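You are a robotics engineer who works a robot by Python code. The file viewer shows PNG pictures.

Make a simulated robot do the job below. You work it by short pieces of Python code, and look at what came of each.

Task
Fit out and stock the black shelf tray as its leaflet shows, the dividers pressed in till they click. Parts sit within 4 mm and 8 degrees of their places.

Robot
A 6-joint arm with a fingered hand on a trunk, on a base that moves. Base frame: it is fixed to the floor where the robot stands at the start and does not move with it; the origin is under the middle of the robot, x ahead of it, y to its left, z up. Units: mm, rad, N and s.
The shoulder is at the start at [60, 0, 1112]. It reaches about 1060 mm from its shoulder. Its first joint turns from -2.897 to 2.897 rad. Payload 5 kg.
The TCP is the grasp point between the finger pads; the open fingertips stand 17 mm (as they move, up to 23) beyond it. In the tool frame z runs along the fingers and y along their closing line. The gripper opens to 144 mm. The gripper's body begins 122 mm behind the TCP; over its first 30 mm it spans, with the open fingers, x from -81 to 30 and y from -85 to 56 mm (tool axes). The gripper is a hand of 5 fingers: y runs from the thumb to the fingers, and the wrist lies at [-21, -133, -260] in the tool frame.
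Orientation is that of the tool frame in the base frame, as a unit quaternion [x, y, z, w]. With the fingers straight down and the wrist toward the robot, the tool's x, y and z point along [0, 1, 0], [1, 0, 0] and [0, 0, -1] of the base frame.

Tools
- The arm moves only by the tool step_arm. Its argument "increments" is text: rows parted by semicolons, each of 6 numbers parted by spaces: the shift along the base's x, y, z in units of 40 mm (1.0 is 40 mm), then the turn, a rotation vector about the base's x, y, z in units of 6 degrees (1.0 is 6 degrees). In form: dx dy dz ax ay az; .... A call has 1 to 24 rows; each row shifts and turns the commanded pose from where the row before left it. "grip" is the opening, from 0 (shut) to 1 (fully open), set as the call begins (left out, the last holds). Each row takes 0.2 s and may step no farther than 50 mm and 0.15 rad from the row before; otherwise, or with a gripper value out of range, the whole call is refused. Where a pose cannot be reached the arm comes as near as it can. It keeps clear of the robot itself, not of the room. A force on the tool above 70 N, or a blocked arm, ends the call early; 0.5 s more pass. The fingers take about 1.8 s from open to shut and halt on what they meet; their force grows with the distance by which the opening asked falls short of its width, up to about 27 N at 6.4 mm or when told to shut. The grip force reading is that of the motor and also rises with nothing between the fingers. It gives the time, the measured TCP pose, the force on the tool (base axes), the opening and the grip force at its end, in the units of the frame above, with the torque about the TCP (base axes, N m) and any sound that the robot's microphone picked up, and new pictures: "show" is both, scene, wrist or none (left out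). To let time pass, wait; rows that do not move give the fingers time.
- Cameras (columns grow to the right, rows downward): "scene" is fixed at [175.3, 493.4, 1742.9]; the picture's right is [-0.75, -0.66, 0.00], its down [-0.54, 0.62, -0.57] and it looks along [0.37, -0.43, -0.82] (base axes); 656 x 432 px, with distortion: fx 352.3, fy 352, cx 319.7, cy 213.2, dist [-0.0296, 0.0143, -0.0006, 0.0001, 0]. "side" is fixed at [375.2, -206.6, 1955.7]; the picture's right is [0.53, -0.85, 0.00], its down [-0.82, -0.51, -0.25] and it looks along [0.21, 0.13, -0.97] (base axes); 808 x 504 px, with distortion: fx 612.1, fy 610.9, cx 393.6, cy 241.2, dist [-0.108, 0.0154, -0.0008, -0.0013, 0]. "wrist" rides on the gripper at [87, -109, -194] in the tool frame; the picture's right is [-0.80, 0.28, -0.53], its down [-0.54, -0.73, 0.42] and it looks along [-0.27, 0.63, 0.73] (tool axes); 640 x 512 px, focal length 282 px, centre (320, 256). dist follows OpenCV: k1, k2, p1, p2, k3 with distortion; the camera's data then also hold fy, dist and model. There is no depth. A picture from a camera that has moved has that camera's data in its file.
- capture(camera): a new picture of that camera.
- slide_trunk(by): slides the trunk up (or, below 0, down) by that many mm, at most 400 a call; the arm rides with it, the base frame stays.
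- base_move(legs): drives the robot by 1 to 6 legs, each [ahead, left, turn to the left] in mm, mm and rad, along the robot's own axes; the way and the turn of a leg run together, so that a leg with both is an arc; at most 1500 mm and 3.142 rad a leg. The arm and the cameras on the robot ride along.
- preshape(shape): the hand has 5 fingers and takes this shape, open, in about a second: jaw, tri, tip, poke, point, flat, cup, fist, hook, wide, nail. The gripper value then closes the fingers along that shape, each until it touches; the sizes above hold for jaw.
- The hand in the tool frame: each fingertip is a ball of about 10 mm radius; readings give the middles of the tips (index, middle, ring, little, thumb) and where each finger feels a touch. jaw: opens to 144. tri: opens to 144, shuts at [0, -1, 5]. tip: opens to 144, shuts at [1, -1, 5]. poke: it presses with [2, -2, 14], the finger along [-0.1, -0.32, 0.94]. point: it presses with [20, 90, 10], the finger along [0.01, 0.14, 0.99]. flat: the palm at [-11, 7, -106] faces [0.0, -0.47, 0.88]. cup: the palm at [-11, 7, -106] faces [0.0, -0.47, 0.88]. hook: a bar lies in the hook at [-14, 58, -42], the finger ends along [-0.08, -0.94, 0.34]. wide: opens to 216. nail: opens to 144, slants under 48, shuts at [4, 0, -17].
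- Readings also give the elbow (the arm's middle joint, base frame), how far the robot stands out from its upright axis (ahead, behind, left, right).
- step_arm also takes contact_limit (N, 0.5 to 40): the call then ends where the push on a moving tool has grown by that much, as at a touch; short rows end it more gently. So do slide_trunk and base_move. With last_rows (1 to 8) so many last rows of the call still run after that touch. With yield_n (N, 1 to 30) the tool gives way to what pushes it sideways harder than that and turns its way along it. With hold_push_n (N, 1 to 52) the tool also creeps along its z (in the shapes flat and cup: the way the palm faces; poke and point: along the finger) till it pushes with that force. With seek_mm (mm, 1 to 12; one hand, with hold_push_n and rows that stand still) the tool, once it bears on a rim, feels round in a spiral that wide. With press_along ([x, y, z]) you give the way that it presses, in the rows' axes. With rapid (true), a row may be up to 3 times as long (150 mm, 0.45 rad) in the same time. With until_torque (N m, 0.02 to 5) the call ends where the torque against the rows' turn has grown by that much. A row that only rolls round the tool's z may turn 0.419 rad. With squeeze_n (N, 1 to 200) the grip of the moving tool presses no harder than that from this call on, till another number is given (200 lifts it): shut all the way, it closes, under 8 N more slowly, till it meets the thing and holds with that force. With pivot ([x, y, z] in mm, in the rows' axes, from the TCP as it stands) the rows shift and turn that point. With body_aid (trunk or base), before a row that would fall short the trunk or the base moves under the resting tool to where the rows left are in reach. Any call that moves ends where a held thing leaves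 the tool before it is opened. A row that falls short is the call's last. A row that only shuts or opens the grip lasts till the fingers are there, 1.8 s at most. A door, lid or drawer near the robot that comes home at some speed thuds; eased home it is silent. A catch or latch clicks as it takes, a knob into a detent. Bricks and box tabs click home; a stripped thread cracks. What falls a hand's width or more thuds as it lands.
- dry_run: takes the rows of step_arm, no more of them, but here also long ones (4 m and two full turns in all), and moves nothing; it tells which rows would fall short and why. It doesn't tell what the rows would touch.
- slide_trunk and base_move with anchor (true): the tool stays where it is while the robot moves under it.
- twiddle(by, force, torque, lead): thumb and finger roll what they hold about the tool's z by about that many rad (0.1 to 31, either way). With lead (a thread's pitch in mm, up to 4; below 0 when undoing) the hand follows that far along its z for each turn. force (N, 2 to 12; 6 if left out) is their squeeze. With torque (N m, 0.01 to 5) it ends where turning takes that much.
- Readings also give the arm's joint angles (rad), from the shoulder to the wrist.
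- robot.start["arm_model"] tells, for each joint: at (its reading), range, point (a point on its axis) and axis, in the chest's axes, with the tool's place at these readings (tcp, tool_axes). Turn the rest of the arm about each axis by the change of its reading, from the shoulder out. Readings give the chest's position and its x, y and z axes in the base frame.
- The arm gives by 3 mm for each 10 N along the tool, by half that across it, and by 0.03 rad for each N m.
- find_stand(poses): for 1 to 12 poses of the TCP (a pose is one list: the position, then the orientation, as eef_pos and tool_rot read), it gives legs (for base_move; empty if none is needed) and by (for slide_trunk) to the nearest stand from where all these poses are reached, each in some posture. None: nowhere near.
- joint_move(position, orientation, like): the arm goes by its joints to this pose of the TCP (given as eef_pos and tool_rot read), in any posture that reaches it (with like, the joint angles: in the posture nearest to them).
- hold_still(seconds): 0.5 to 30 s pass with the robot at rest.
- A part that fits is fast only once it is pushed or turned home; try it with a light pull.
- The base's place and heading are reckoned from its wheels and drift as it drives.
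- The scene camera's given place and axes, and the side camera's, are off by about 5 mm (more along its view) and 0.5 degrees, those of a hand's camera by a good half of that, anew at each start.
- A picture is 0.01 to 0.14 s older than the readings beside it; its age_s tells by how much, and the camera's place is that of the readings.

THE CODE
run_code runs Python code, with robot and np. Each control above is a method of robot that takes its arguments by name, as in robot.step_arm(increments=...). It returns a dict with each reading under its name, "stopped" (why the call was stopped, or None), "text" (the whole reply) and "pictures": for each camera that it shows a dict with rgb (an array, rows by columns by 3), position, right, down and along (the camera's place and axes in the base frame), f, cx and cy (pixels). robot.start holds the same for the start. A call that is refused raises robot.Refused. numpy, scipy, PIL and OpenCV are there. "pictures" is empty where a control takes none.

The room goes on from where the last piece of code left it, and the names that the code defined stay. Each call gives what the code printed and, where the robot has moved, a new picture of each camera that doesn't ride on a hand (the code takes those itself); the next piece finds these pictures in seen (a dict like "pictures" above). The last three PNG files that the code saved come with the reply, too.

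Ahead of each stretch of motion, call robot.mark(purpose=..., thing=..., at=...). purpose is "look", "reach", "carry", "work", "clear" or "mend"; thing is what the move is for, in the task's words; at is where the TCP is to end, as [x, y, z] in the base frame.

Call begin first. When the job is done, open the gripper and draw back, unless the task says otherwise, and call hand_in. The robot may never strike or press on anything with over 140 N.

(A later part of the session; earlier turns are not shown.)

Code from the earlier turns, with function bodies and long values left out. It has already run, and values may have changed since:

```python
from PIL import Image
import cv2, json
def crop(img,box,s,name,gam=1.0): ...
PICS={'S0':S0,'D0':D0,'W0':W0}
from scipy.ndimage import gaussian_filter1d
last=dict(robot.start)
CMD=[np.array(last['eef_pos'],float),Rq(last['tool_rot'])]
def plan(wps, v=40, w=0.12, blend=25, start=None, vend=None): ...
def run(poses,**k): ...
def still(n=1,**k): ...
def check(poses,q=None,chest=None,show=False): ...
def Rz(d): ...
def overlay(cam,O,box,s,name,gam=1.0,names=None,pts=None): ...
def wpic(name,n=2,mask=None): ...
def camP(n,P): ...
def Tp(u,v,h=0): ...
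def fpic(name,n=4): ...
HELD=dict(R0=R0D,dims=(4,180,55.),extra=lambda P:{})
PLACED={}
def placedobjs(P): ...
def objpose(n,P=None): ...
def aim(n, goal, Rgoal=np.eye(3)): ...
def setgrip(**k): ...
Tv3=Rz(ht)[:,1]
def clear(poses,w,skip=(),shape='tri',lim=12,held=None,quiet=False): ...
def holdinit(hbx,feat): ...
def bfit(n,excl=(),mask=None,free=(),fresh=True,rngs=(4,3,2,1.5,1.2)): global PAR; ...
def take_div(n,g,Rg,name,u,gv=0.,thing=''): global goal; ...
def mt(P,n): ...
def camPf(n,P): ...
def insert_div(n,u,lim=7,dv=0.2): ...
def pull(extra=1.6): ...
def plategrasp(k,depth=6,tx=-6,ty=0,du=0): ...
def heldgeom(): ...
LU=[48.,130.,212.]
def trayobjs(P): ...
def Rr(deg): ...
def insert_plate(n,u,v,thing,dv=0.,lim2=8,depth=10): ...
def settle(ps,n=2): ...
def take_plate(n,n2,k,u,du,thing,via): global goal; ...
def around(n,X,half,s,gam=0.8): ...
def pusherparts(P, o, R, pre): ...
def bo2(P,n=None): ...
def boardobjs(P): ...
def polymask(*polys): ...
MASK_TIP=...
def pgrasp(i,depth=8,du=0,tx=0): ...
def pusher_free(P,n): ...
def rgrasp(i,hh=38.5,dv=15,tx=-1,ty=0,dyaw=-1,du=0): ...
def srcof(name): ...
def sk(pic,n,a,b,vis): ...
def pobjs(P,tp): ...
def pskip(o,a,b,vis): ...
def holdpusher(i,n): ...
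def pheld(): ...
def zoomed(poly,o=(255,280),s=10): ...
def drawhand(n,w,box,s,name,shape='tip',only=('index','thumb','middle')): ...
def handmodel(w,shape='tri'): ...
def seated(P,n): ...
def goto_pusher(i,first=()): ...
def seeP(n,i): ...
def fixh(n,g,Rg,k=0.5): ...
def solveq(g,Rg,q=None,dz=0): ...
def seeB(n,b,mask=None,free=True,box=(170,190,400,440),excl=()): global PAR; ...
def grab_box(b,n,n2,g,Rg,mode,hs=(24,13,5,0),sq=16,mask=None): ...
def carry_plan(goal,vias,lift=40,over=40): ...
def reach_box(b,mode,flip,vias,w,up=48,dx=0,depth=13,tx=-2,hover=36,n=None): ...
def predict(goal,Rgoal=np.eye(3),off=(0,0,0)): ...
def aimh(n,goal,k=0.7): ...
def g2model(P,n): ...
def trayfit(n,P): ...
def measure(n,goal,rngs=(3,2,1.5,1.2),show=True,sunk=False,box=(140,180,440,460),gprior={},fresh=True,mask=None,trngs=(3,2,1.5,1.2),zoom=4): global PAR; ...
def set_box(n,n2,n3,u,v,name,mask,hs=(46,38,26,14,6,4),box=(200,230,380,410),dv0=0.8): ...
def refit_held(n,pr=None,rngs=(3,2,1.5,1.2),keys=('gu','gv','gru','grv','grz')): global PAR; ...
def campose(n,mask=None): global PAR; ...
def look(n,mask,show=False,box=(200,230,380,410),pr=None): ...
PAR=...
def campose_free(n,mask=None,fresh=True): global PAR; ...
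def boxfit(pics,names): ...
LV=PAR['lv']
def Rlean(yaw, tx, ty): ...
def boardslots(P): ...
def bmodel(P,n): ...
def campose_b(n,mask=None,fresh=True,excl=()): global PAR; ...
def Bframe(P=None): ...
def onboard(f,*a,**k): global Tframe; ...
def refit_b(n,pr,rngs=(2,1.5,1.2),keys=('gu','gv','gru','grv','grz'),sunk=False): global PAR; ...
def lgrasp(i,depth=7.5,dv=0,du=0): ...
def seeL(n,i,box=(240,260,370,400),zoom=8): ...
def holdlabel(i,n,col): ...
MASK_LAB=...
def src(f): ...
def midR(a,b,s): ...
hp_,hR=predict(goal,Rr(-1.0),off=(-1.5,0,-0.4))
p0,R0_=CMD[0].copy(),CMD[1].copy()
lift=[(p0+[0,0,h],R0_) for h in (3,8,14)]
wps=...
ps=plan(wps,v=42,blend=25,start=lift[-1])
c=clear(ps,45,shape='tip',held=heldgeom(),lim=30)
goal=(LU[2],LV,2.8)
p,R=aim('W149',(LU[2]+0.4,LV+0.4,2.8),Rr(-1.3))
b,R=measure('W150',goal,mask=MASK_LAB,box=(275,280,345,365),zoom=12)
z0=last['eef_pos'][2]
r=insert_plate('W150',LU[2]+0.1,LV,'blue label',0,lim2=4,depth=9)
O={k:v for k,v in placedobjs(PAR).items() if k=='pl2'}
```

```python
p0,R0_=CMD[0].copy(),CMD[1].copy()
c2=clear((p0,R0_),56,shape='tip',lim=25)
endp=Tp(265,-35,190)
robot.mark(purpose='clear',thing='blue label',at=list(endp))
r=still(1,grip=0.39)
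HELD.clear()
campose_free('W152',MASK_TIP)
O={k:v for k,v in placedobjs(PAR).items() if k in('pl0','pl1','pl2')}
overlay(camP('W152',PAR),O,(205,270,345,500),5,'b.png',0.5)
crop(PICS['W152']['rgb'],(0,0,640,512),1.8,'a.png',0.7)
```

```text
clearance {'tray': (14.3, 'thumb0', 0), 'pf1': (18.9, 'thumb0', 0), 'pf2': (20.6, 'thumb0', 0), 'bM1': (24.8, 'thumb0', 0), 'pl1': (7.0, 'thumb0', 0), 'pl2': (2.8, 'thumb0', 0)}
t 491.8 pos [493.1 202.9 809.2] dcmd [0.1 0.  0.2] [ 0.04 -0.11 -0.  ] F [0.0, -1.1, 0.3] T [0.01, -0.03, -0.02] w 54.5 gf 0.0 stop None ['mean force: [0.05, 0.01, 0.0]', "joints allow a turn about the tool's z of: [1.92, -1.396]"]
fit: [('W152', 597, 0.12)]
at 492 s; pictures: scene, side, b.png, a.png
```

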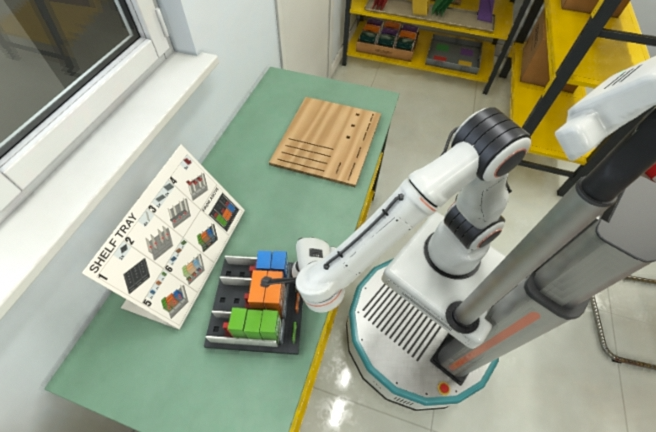

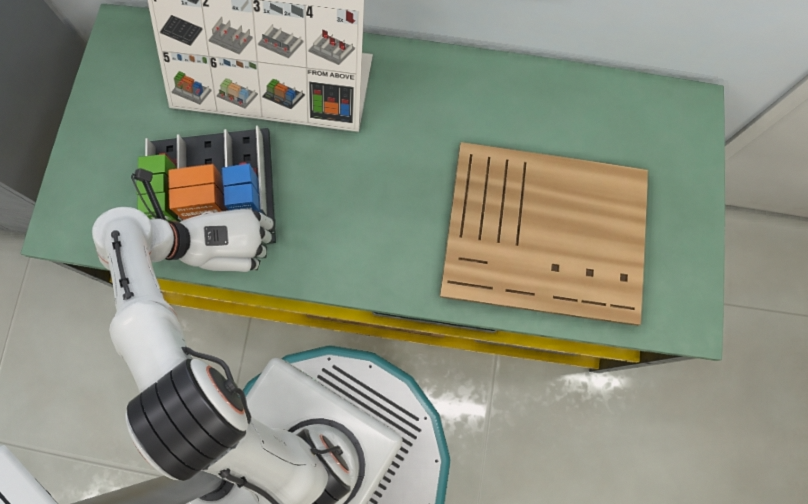

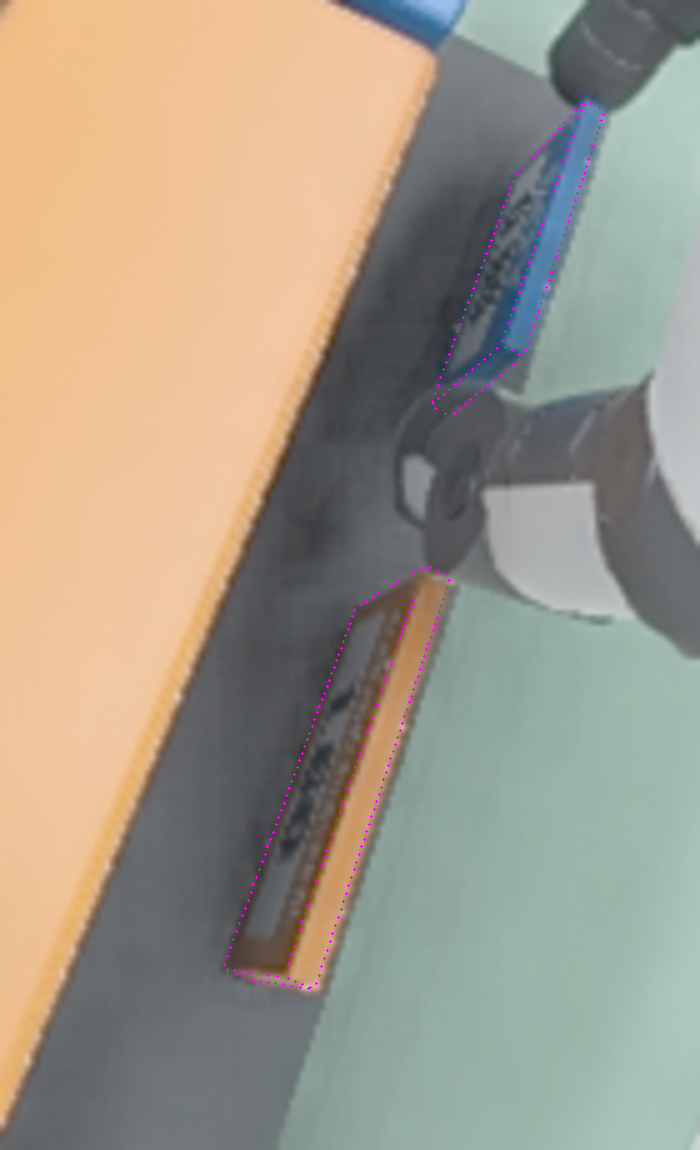

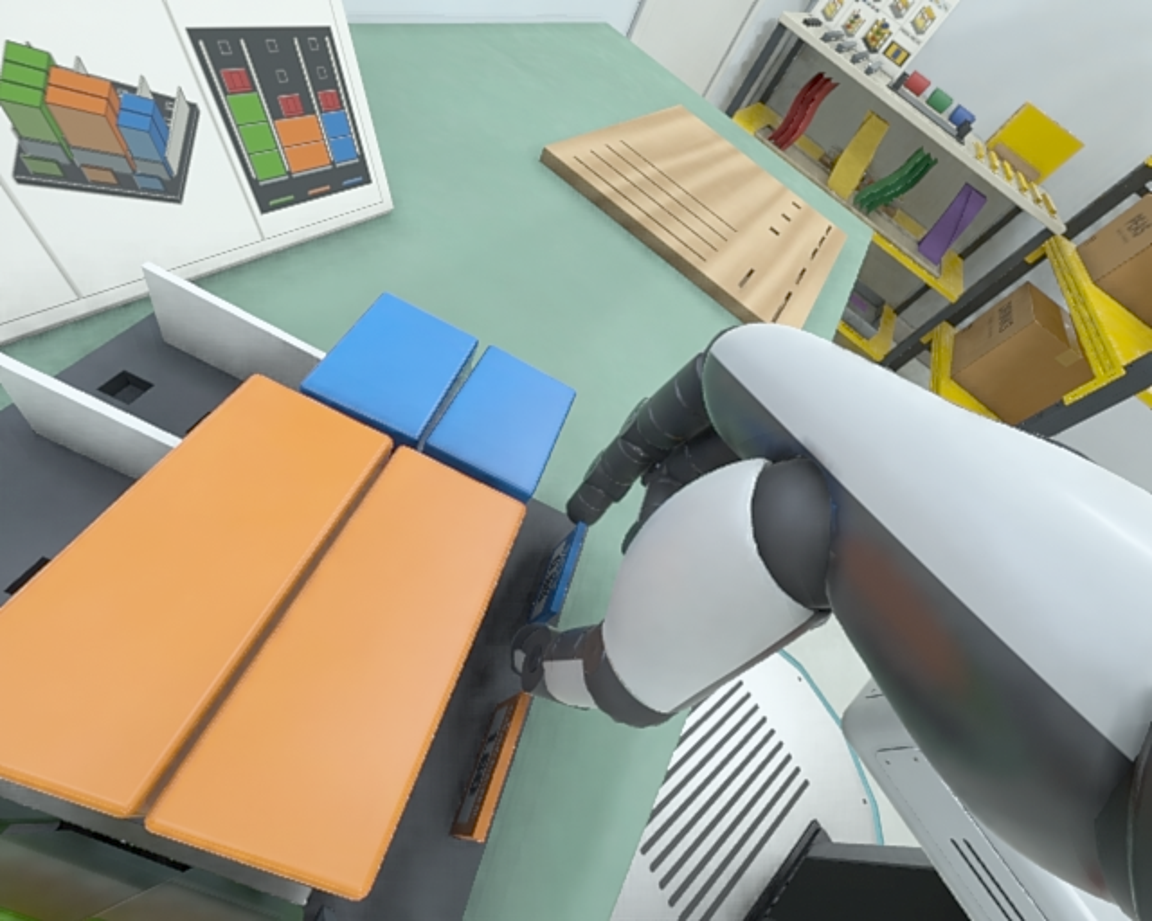

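```python
p0,R0_=CMD[0].copy(),CMD[1].copy()
endp=Tp(250,-20,215)
up=[(p0+[0,0,h]-Tv3*dv,R0_) for h,dv in ((12,0),(34,2),(60,6))]
ps=plan([(endp,R0_)],v=40,start=up[-1])
check(up+ps); c=clear(up,55,shape='tip',lim=20); c2=clear(ps,144,shape='tip',lim=30)
assert c>2 and c2>8
robot.mark(purpose='clear',thing='blue label',at=list(endp))
r=run(up)
if not r['stopped']: r=run(settle(ps,1),grip=1.0)
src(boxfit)
wpic('W153',4,MASK_TIP); crop(PICS['W153']['rgb'],(0,0,640,512),1.8,'a.png',0.7)
```

```text
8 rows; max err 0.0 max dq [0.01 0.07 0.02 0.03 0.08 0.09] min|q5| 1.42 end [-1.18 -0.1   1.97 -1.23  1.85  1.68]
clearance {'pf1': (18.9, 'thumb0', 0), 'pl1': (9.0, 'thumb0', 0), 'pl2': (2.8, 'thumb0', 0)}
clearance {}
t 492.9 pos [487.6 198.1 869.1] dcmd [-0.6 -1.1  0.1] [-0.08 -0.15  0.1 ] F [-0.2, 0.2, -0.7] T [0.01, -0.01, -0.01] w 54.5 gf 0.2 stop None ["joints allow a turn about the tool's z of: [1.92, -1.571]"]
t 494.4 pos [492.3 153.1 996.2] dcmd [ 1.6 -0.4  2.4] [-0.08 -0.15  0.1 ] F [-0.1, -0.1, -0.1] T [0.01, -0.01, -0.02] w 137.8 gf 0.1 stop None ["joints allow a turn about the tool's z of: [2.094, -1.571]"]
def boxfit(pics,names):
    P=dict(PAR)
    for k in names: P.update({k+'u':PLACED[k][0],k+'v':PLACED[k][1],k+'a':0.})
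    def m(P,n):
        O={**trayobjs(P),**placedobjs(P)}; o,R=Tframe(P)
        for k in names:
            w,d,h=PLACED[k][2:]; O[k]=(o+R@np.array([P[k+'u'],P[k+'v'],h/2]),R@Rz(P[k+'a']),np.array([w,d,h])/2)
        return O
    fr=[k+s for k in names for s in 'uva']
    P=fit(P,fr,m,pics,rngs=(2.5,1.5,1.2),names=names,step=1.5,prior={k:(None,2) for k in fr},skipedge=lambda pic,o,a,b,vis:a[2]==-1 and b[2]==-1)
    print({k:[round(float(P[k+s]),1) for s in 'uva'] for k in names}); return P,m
at 495 s; pictures: scene, side, a.png
```

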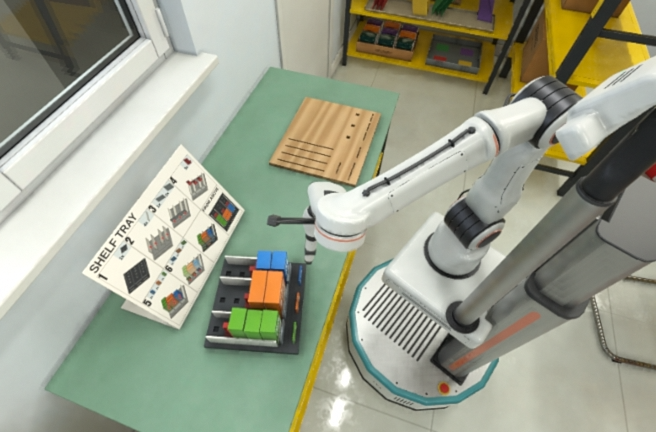

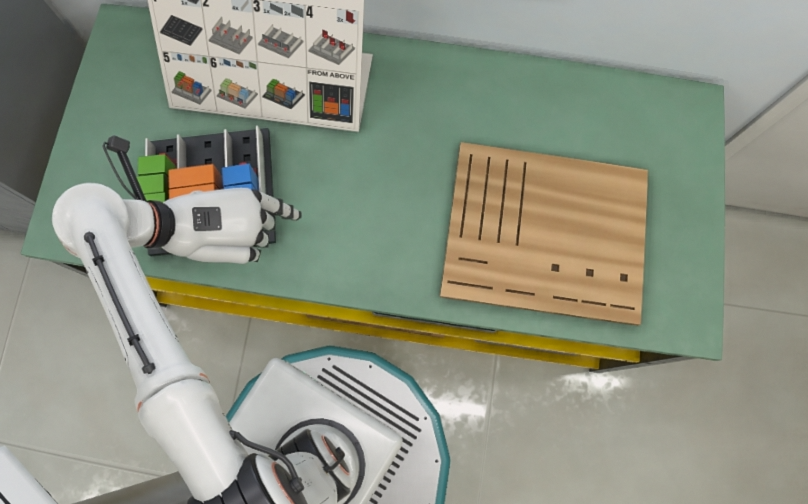

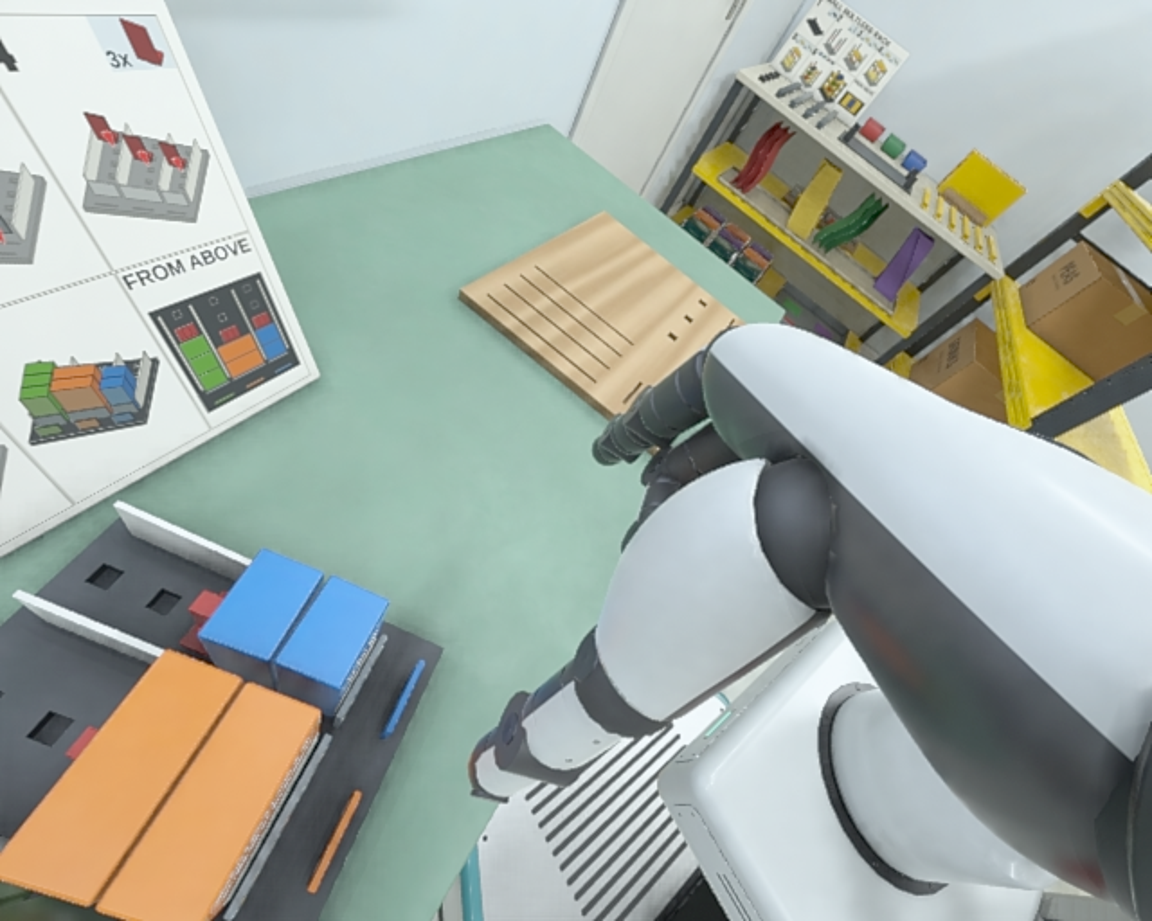

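```python
campose_free('W153',fresh=False)
sv_=dict(PLACED)
for pics in (['W135','W136','W138'],['W142','W143','W145'],['W149','W150','W152'],['W153']):
    try:
        names=['bL1','bL2','bL3','bM1','bM2','bR1','bR2']
        print(pics); P_,m_=boxfit(pics,names)
    except Exception as e: print('err',e)
O={**trayobjs(PAR),**placedobjs(PAR)}
overlay(camP('W153',PAR),O,(0,265,260,512),4,'a.png',0.7)
overlay(camP('W152',PAR),O,(0,130,340,512),3,'b.png',0.7)
overlay(camP('W138',PAR),O,(0,100,360,420),3,'c.png',0.7)
```

```text
fit: [('W153', 703, 0.14)]
['W135', 'W136', 'W138']
fit: [('W135', 1035, 0.16), ('W136', 1028, 0.16), ('W138', 1089, 0.17)]
{'bL1': [47.7, 70.5, 0.3], 'bL2': [45.9, 109.0, -0.4], 'bL3': [48.4, 148.8, -1.1], 'bM1': [132.1, 69.8, 1.1], 'bM2': [131.5, 109.5, 1.4], 'bR1': [214.7, 68.0, 1.3], 'bR2': [212.5, 108.9, 2.7]}
['W142', 'W143', 'W145']
fit: [('W142', 1428, 0.27), ('W143', 1482, 0.28), ('W145', 1476, 0.29)]
{'bL1': [47.7, 70.7, -0.2], 'bL2': [46.5, 108.9, -0.5], 'bL3': [48.5, 148.8, -1.4], 'bM1': [132.2, 69.8, 1.2], 'bM2': [131.8, 109.6, 1.4], 'bR1': [214.1, 68.3, 0.5], 'bR2': [212.1, 109.0, 2.9]}
['W149', 'W150', 'W152']
fit: [('W149', 1105, 0.24), ('W150', 1134, 0.29), ('W152', 1158, 0.26)]
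{'bL1': [47.1, 69.5, 0.0], 'bL2': [46.7, 107.5, -0.4], 'bL3': [49.4, 146.6, -0.4], 'bM1': [131.0, 68.9, 1.2], 'bM2': [131.3, 108.9, 1.3], 'bR1': [214.2, 67.7, 0.3], 'bR2': [212.3, 108.2, 2.8]}
['W153']
fit: [('W153', 662, 0.19)]
{'bL1': [47.1, 69.5, 0.0], 'bL2': [47.4, 109.7, -0.0], 'bL3': [48.4, 149.1, 0.1], 'bM1': [131.5, 66.6, -1.5], 'bM2': [130.9, 110.4, 1.2], 'bR1': [214.5, 69.3, 0.4], 'bR2': [212.6, 109.5, 2.5]}
at 495 s; pictures: a.png, b.png, c.png
```

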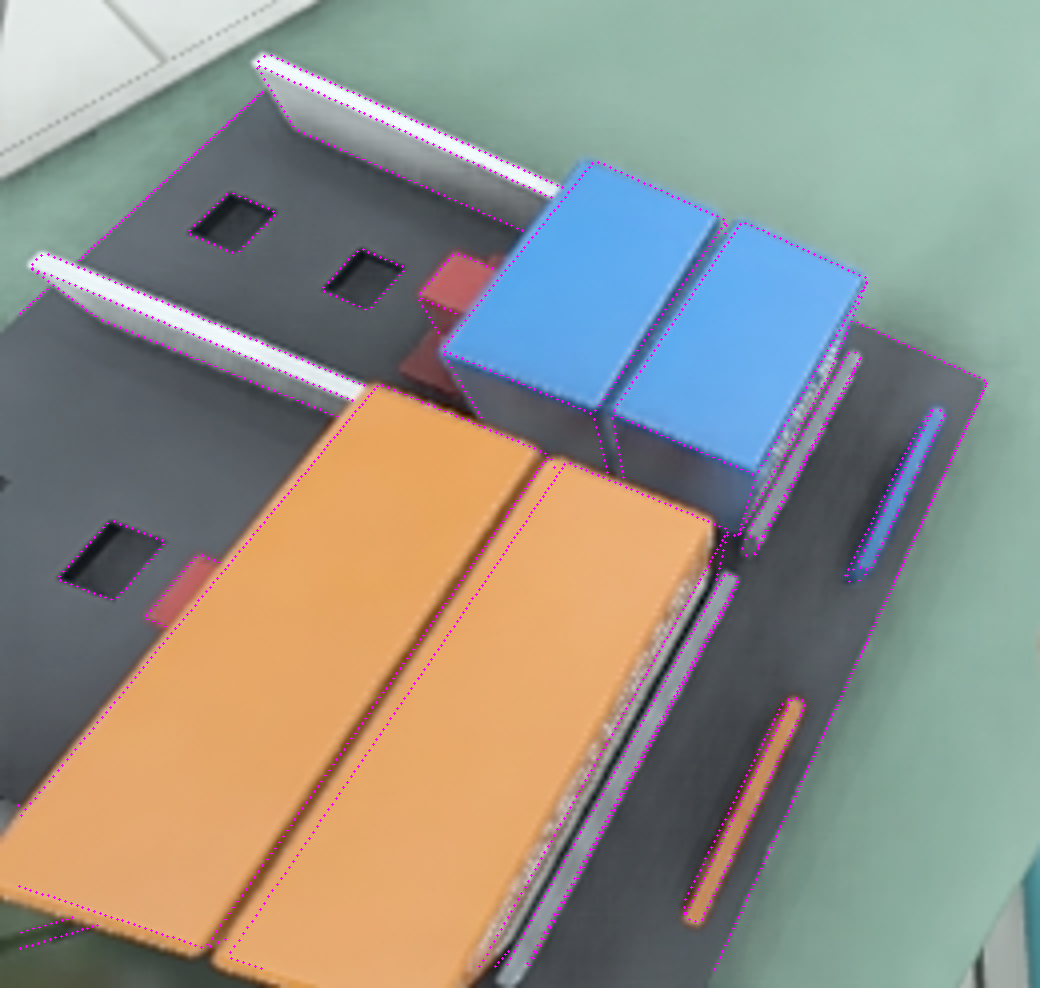

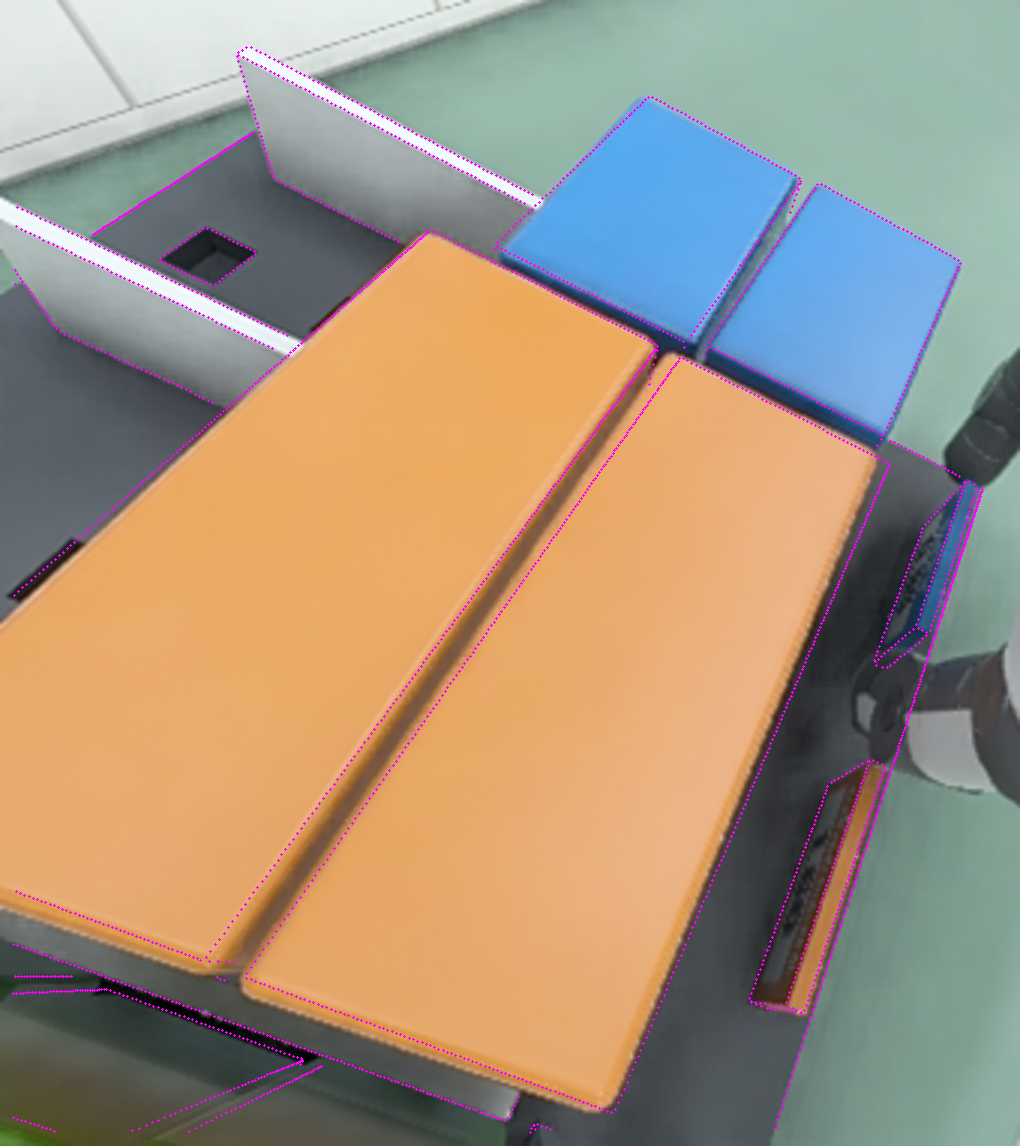

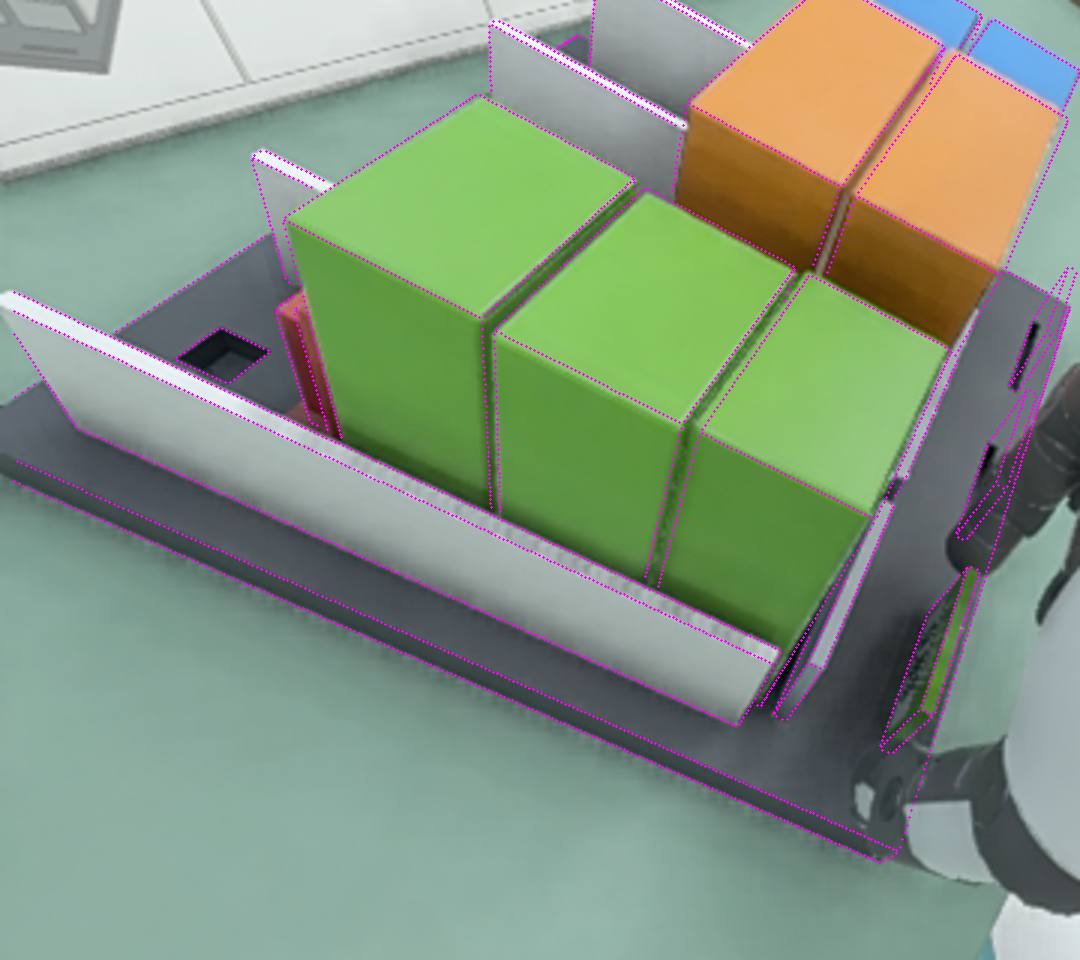

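```python
crop(PICS['W152']['rgb'],(95,5,215,125),8,'a.png',1.0)
crop(PICS['W152']['rgb'],(0,10,120,125),8,'b.png',1.0)
fpic('S154',4); crop(PICS['S154']['rgb'],(190,235,320,365),8,'c.png',0.8)
```

```text
at 497 s; pictures: a.png, b.png, c.png
```

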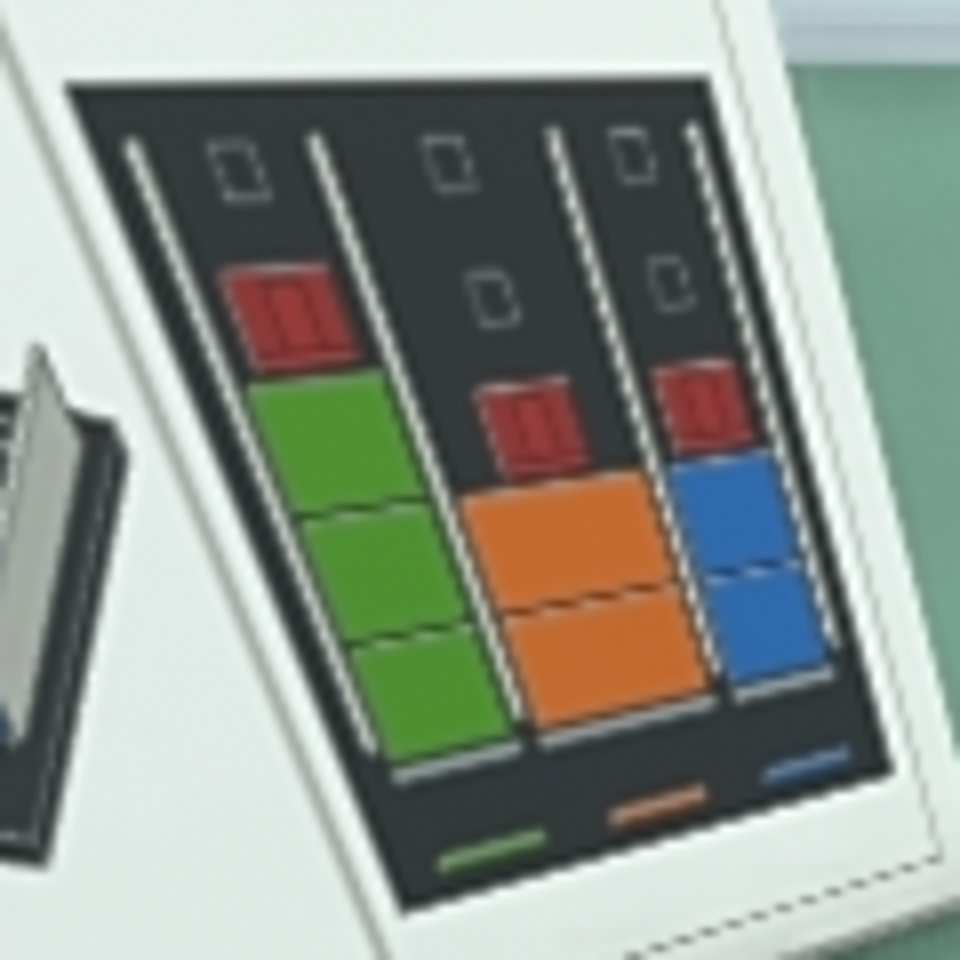

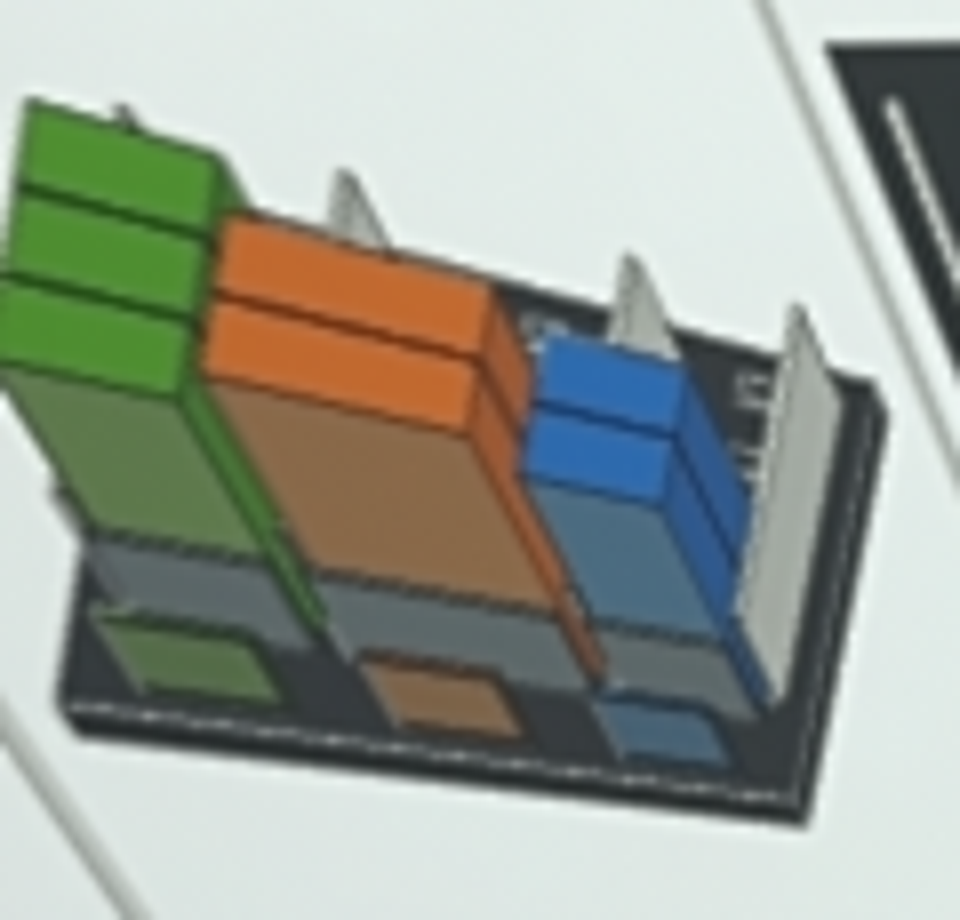

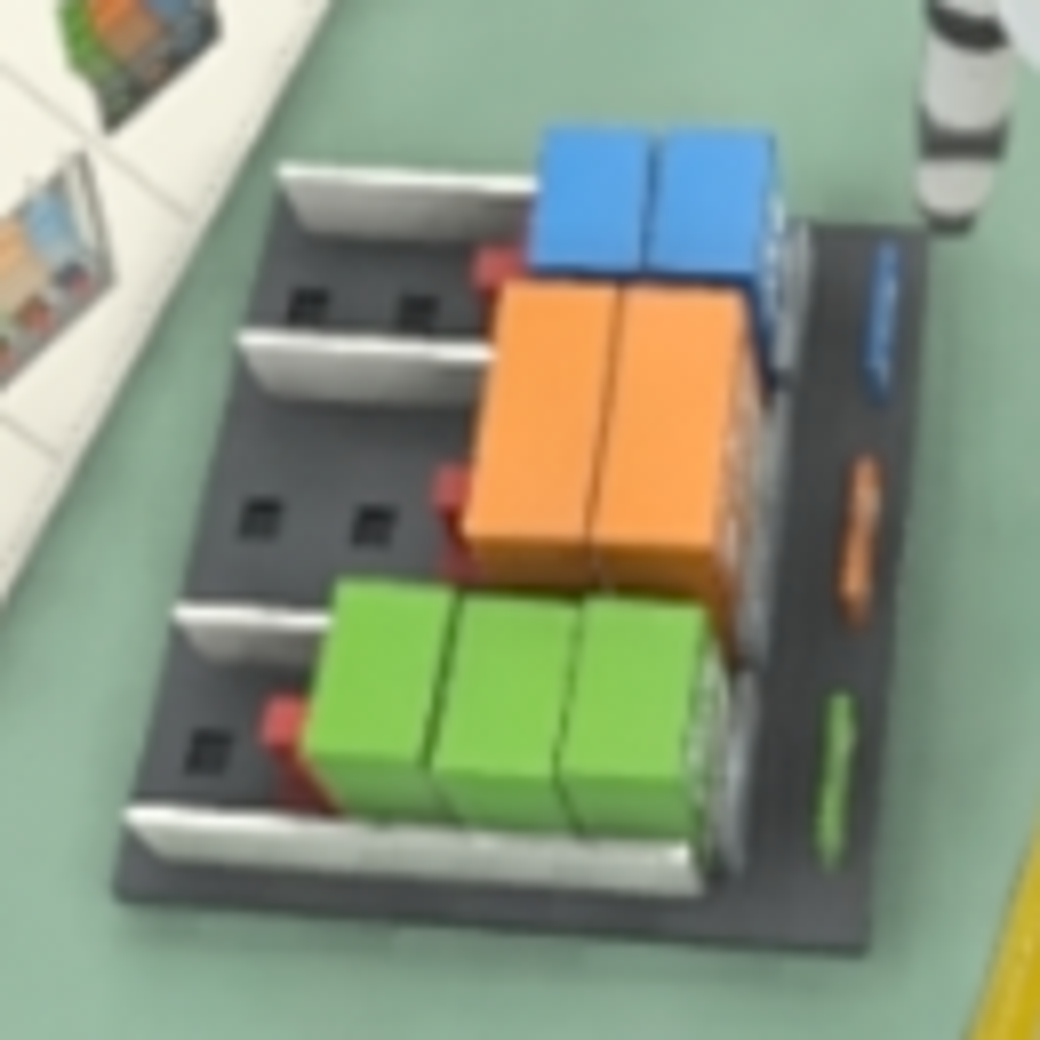

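```python
img=PICS['W152']['rgb']
srcp=(np.array([[66,84],[709,77],[894,772],[403,914]],float)+0.5)/8-0.5+[95,5]
S=4; M_=10
dst=np.array([[0,0],[260,0],[260,250],[0,250]],float)*S+M_*S
H=cv2.getPerspectiveTransform(srcp.astype(np.float32),dst.astype(np.float32))
im=cv2.warpPerspective(np.ascontiguousarray(img).astype(np.uint8),H,((260+2*M_)*S,(250+2*M_)*S),flags=cv2.INTER_CUBIC)
def line(u0,u1):
    a=im[:,(u0+M_)*S:(u1+M_)*S].astype(float).mean(1); s=a.max(1)-a.min(1); v=250-(np.arange(len(a))/S-M_)
    from scipy.signal import find_peaks
    pk,_=find_peaks(-gaussian_filter1d(a.max(1),2),prominence=15); return np.round(v[pk],1)
print('dark lines L',line(32,64),'M',line(100,160),'R',line(196,228))
meas={'bL1':(47.7,70.5,0),'bL2':(46.2,109,-.4),'bL3':(48.4,148.8,-1.1),'bM1':(131.8,69.5,1.2),'bM2':(131.5,109.5,1.4),'bR1':(214.2,68.2,.4),'bR2':(212.3,108.8,2.8)}
for k,(u,v,a) in meas.items():
    w,d=PLACED[k][2:4]; c=np.array([[-w,-d],[w,-d],[w,d],[-w,d]])/2@Rz(a)[:2,:2].T+[u,v]
    q=np.c_[c[:,0]+M_,250-c[:,1]+M_]*S; cv2.polylines(im,[np.round(q).astype(np.int32)],True,(255,255,0),1)
Image.fromarray(im).save('a.png')
```

```text
dark lines L [247.  204.2 170.5 130.   89.5  49.2  20.    4.2] M [246.5 164.2 131.2  89.2  48.2  19.5   4.5] R [246.8 215.2 164.5 130.2  89.2  48.8  37.8   3.8]
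at 497 s; pictures: a.png
```

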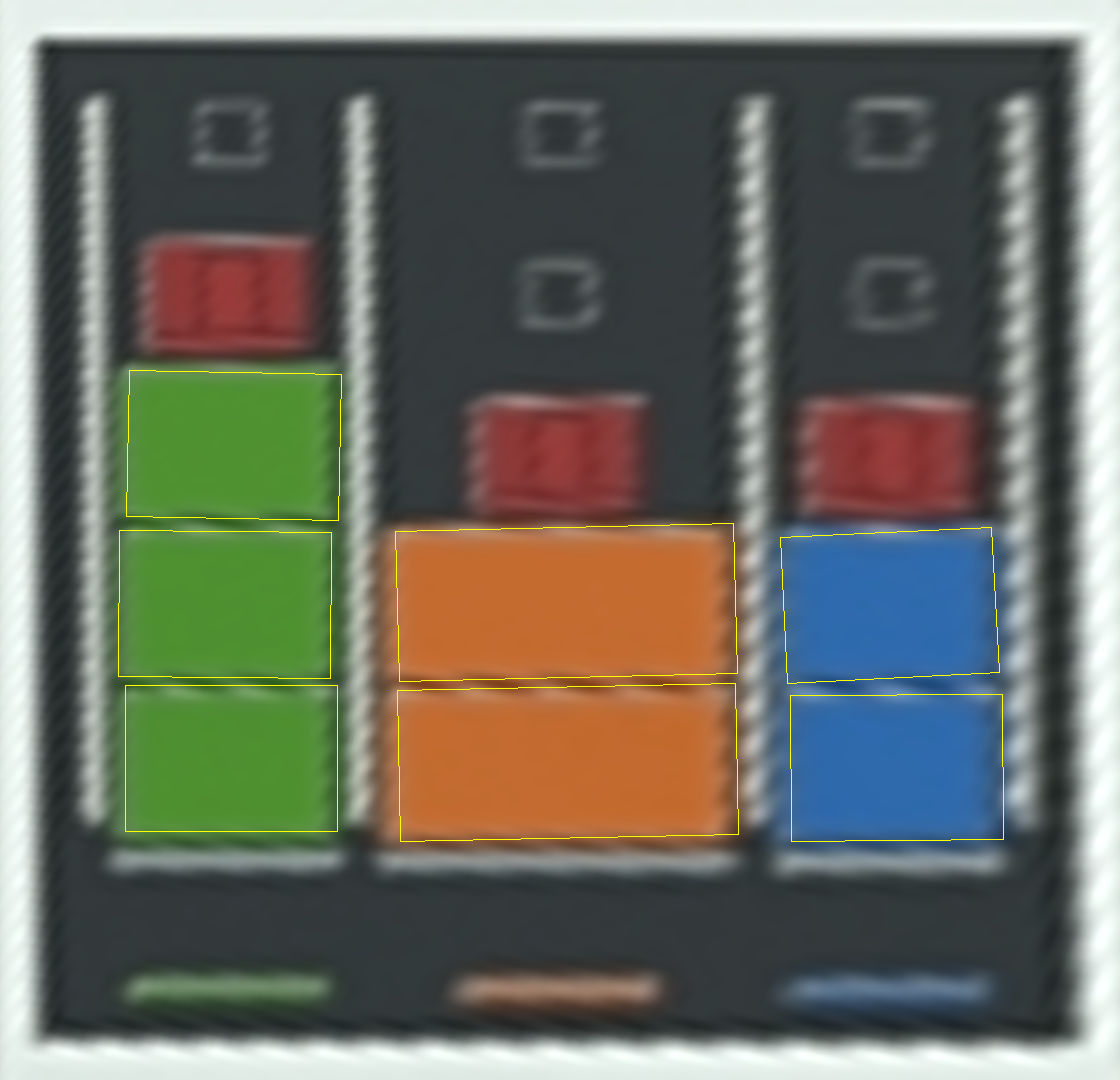

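```python
clear((CMD[0],CMD[1]),144,shape='tip',lim=170)
print(last['gripper_width'],last['force'],last['touch'] if 'touch' in last else None, last['fingertips'])
```

```text
clearance {'pd2': (168.9, 'thumb0', 0), 'pf1': (169.9, 'thumb0', 0), 'bR1': (115.8, 'thumb0', 0), 'bR2': (141.0, 'thumb0', 0), 'bL1': (145.9, 'thumb0', 0), 'bL2': (167.5, 'thumb0', 0), 'bM1': (102.0, 'thumb0', 0), 'bM2': (130.9, 'thumb0', 0), 'pl1': (167.0, 'thumb0', 0), 'pl2': (167.7, 'thumb0', 0)}
137.8 [-0.1, -0.1, -0.1] None [[0.4, 81.1, 4.0], [-12.0, -5.0, -67.5], [-35.1, -10.4, -79.3], [-50.7, -12.3, -88.3], [0.1, -83.6, 3.1]]
at 497 s; pictures: none, as the robot has not moved
```

Request:
hand_in()

```text
Handed in.
```

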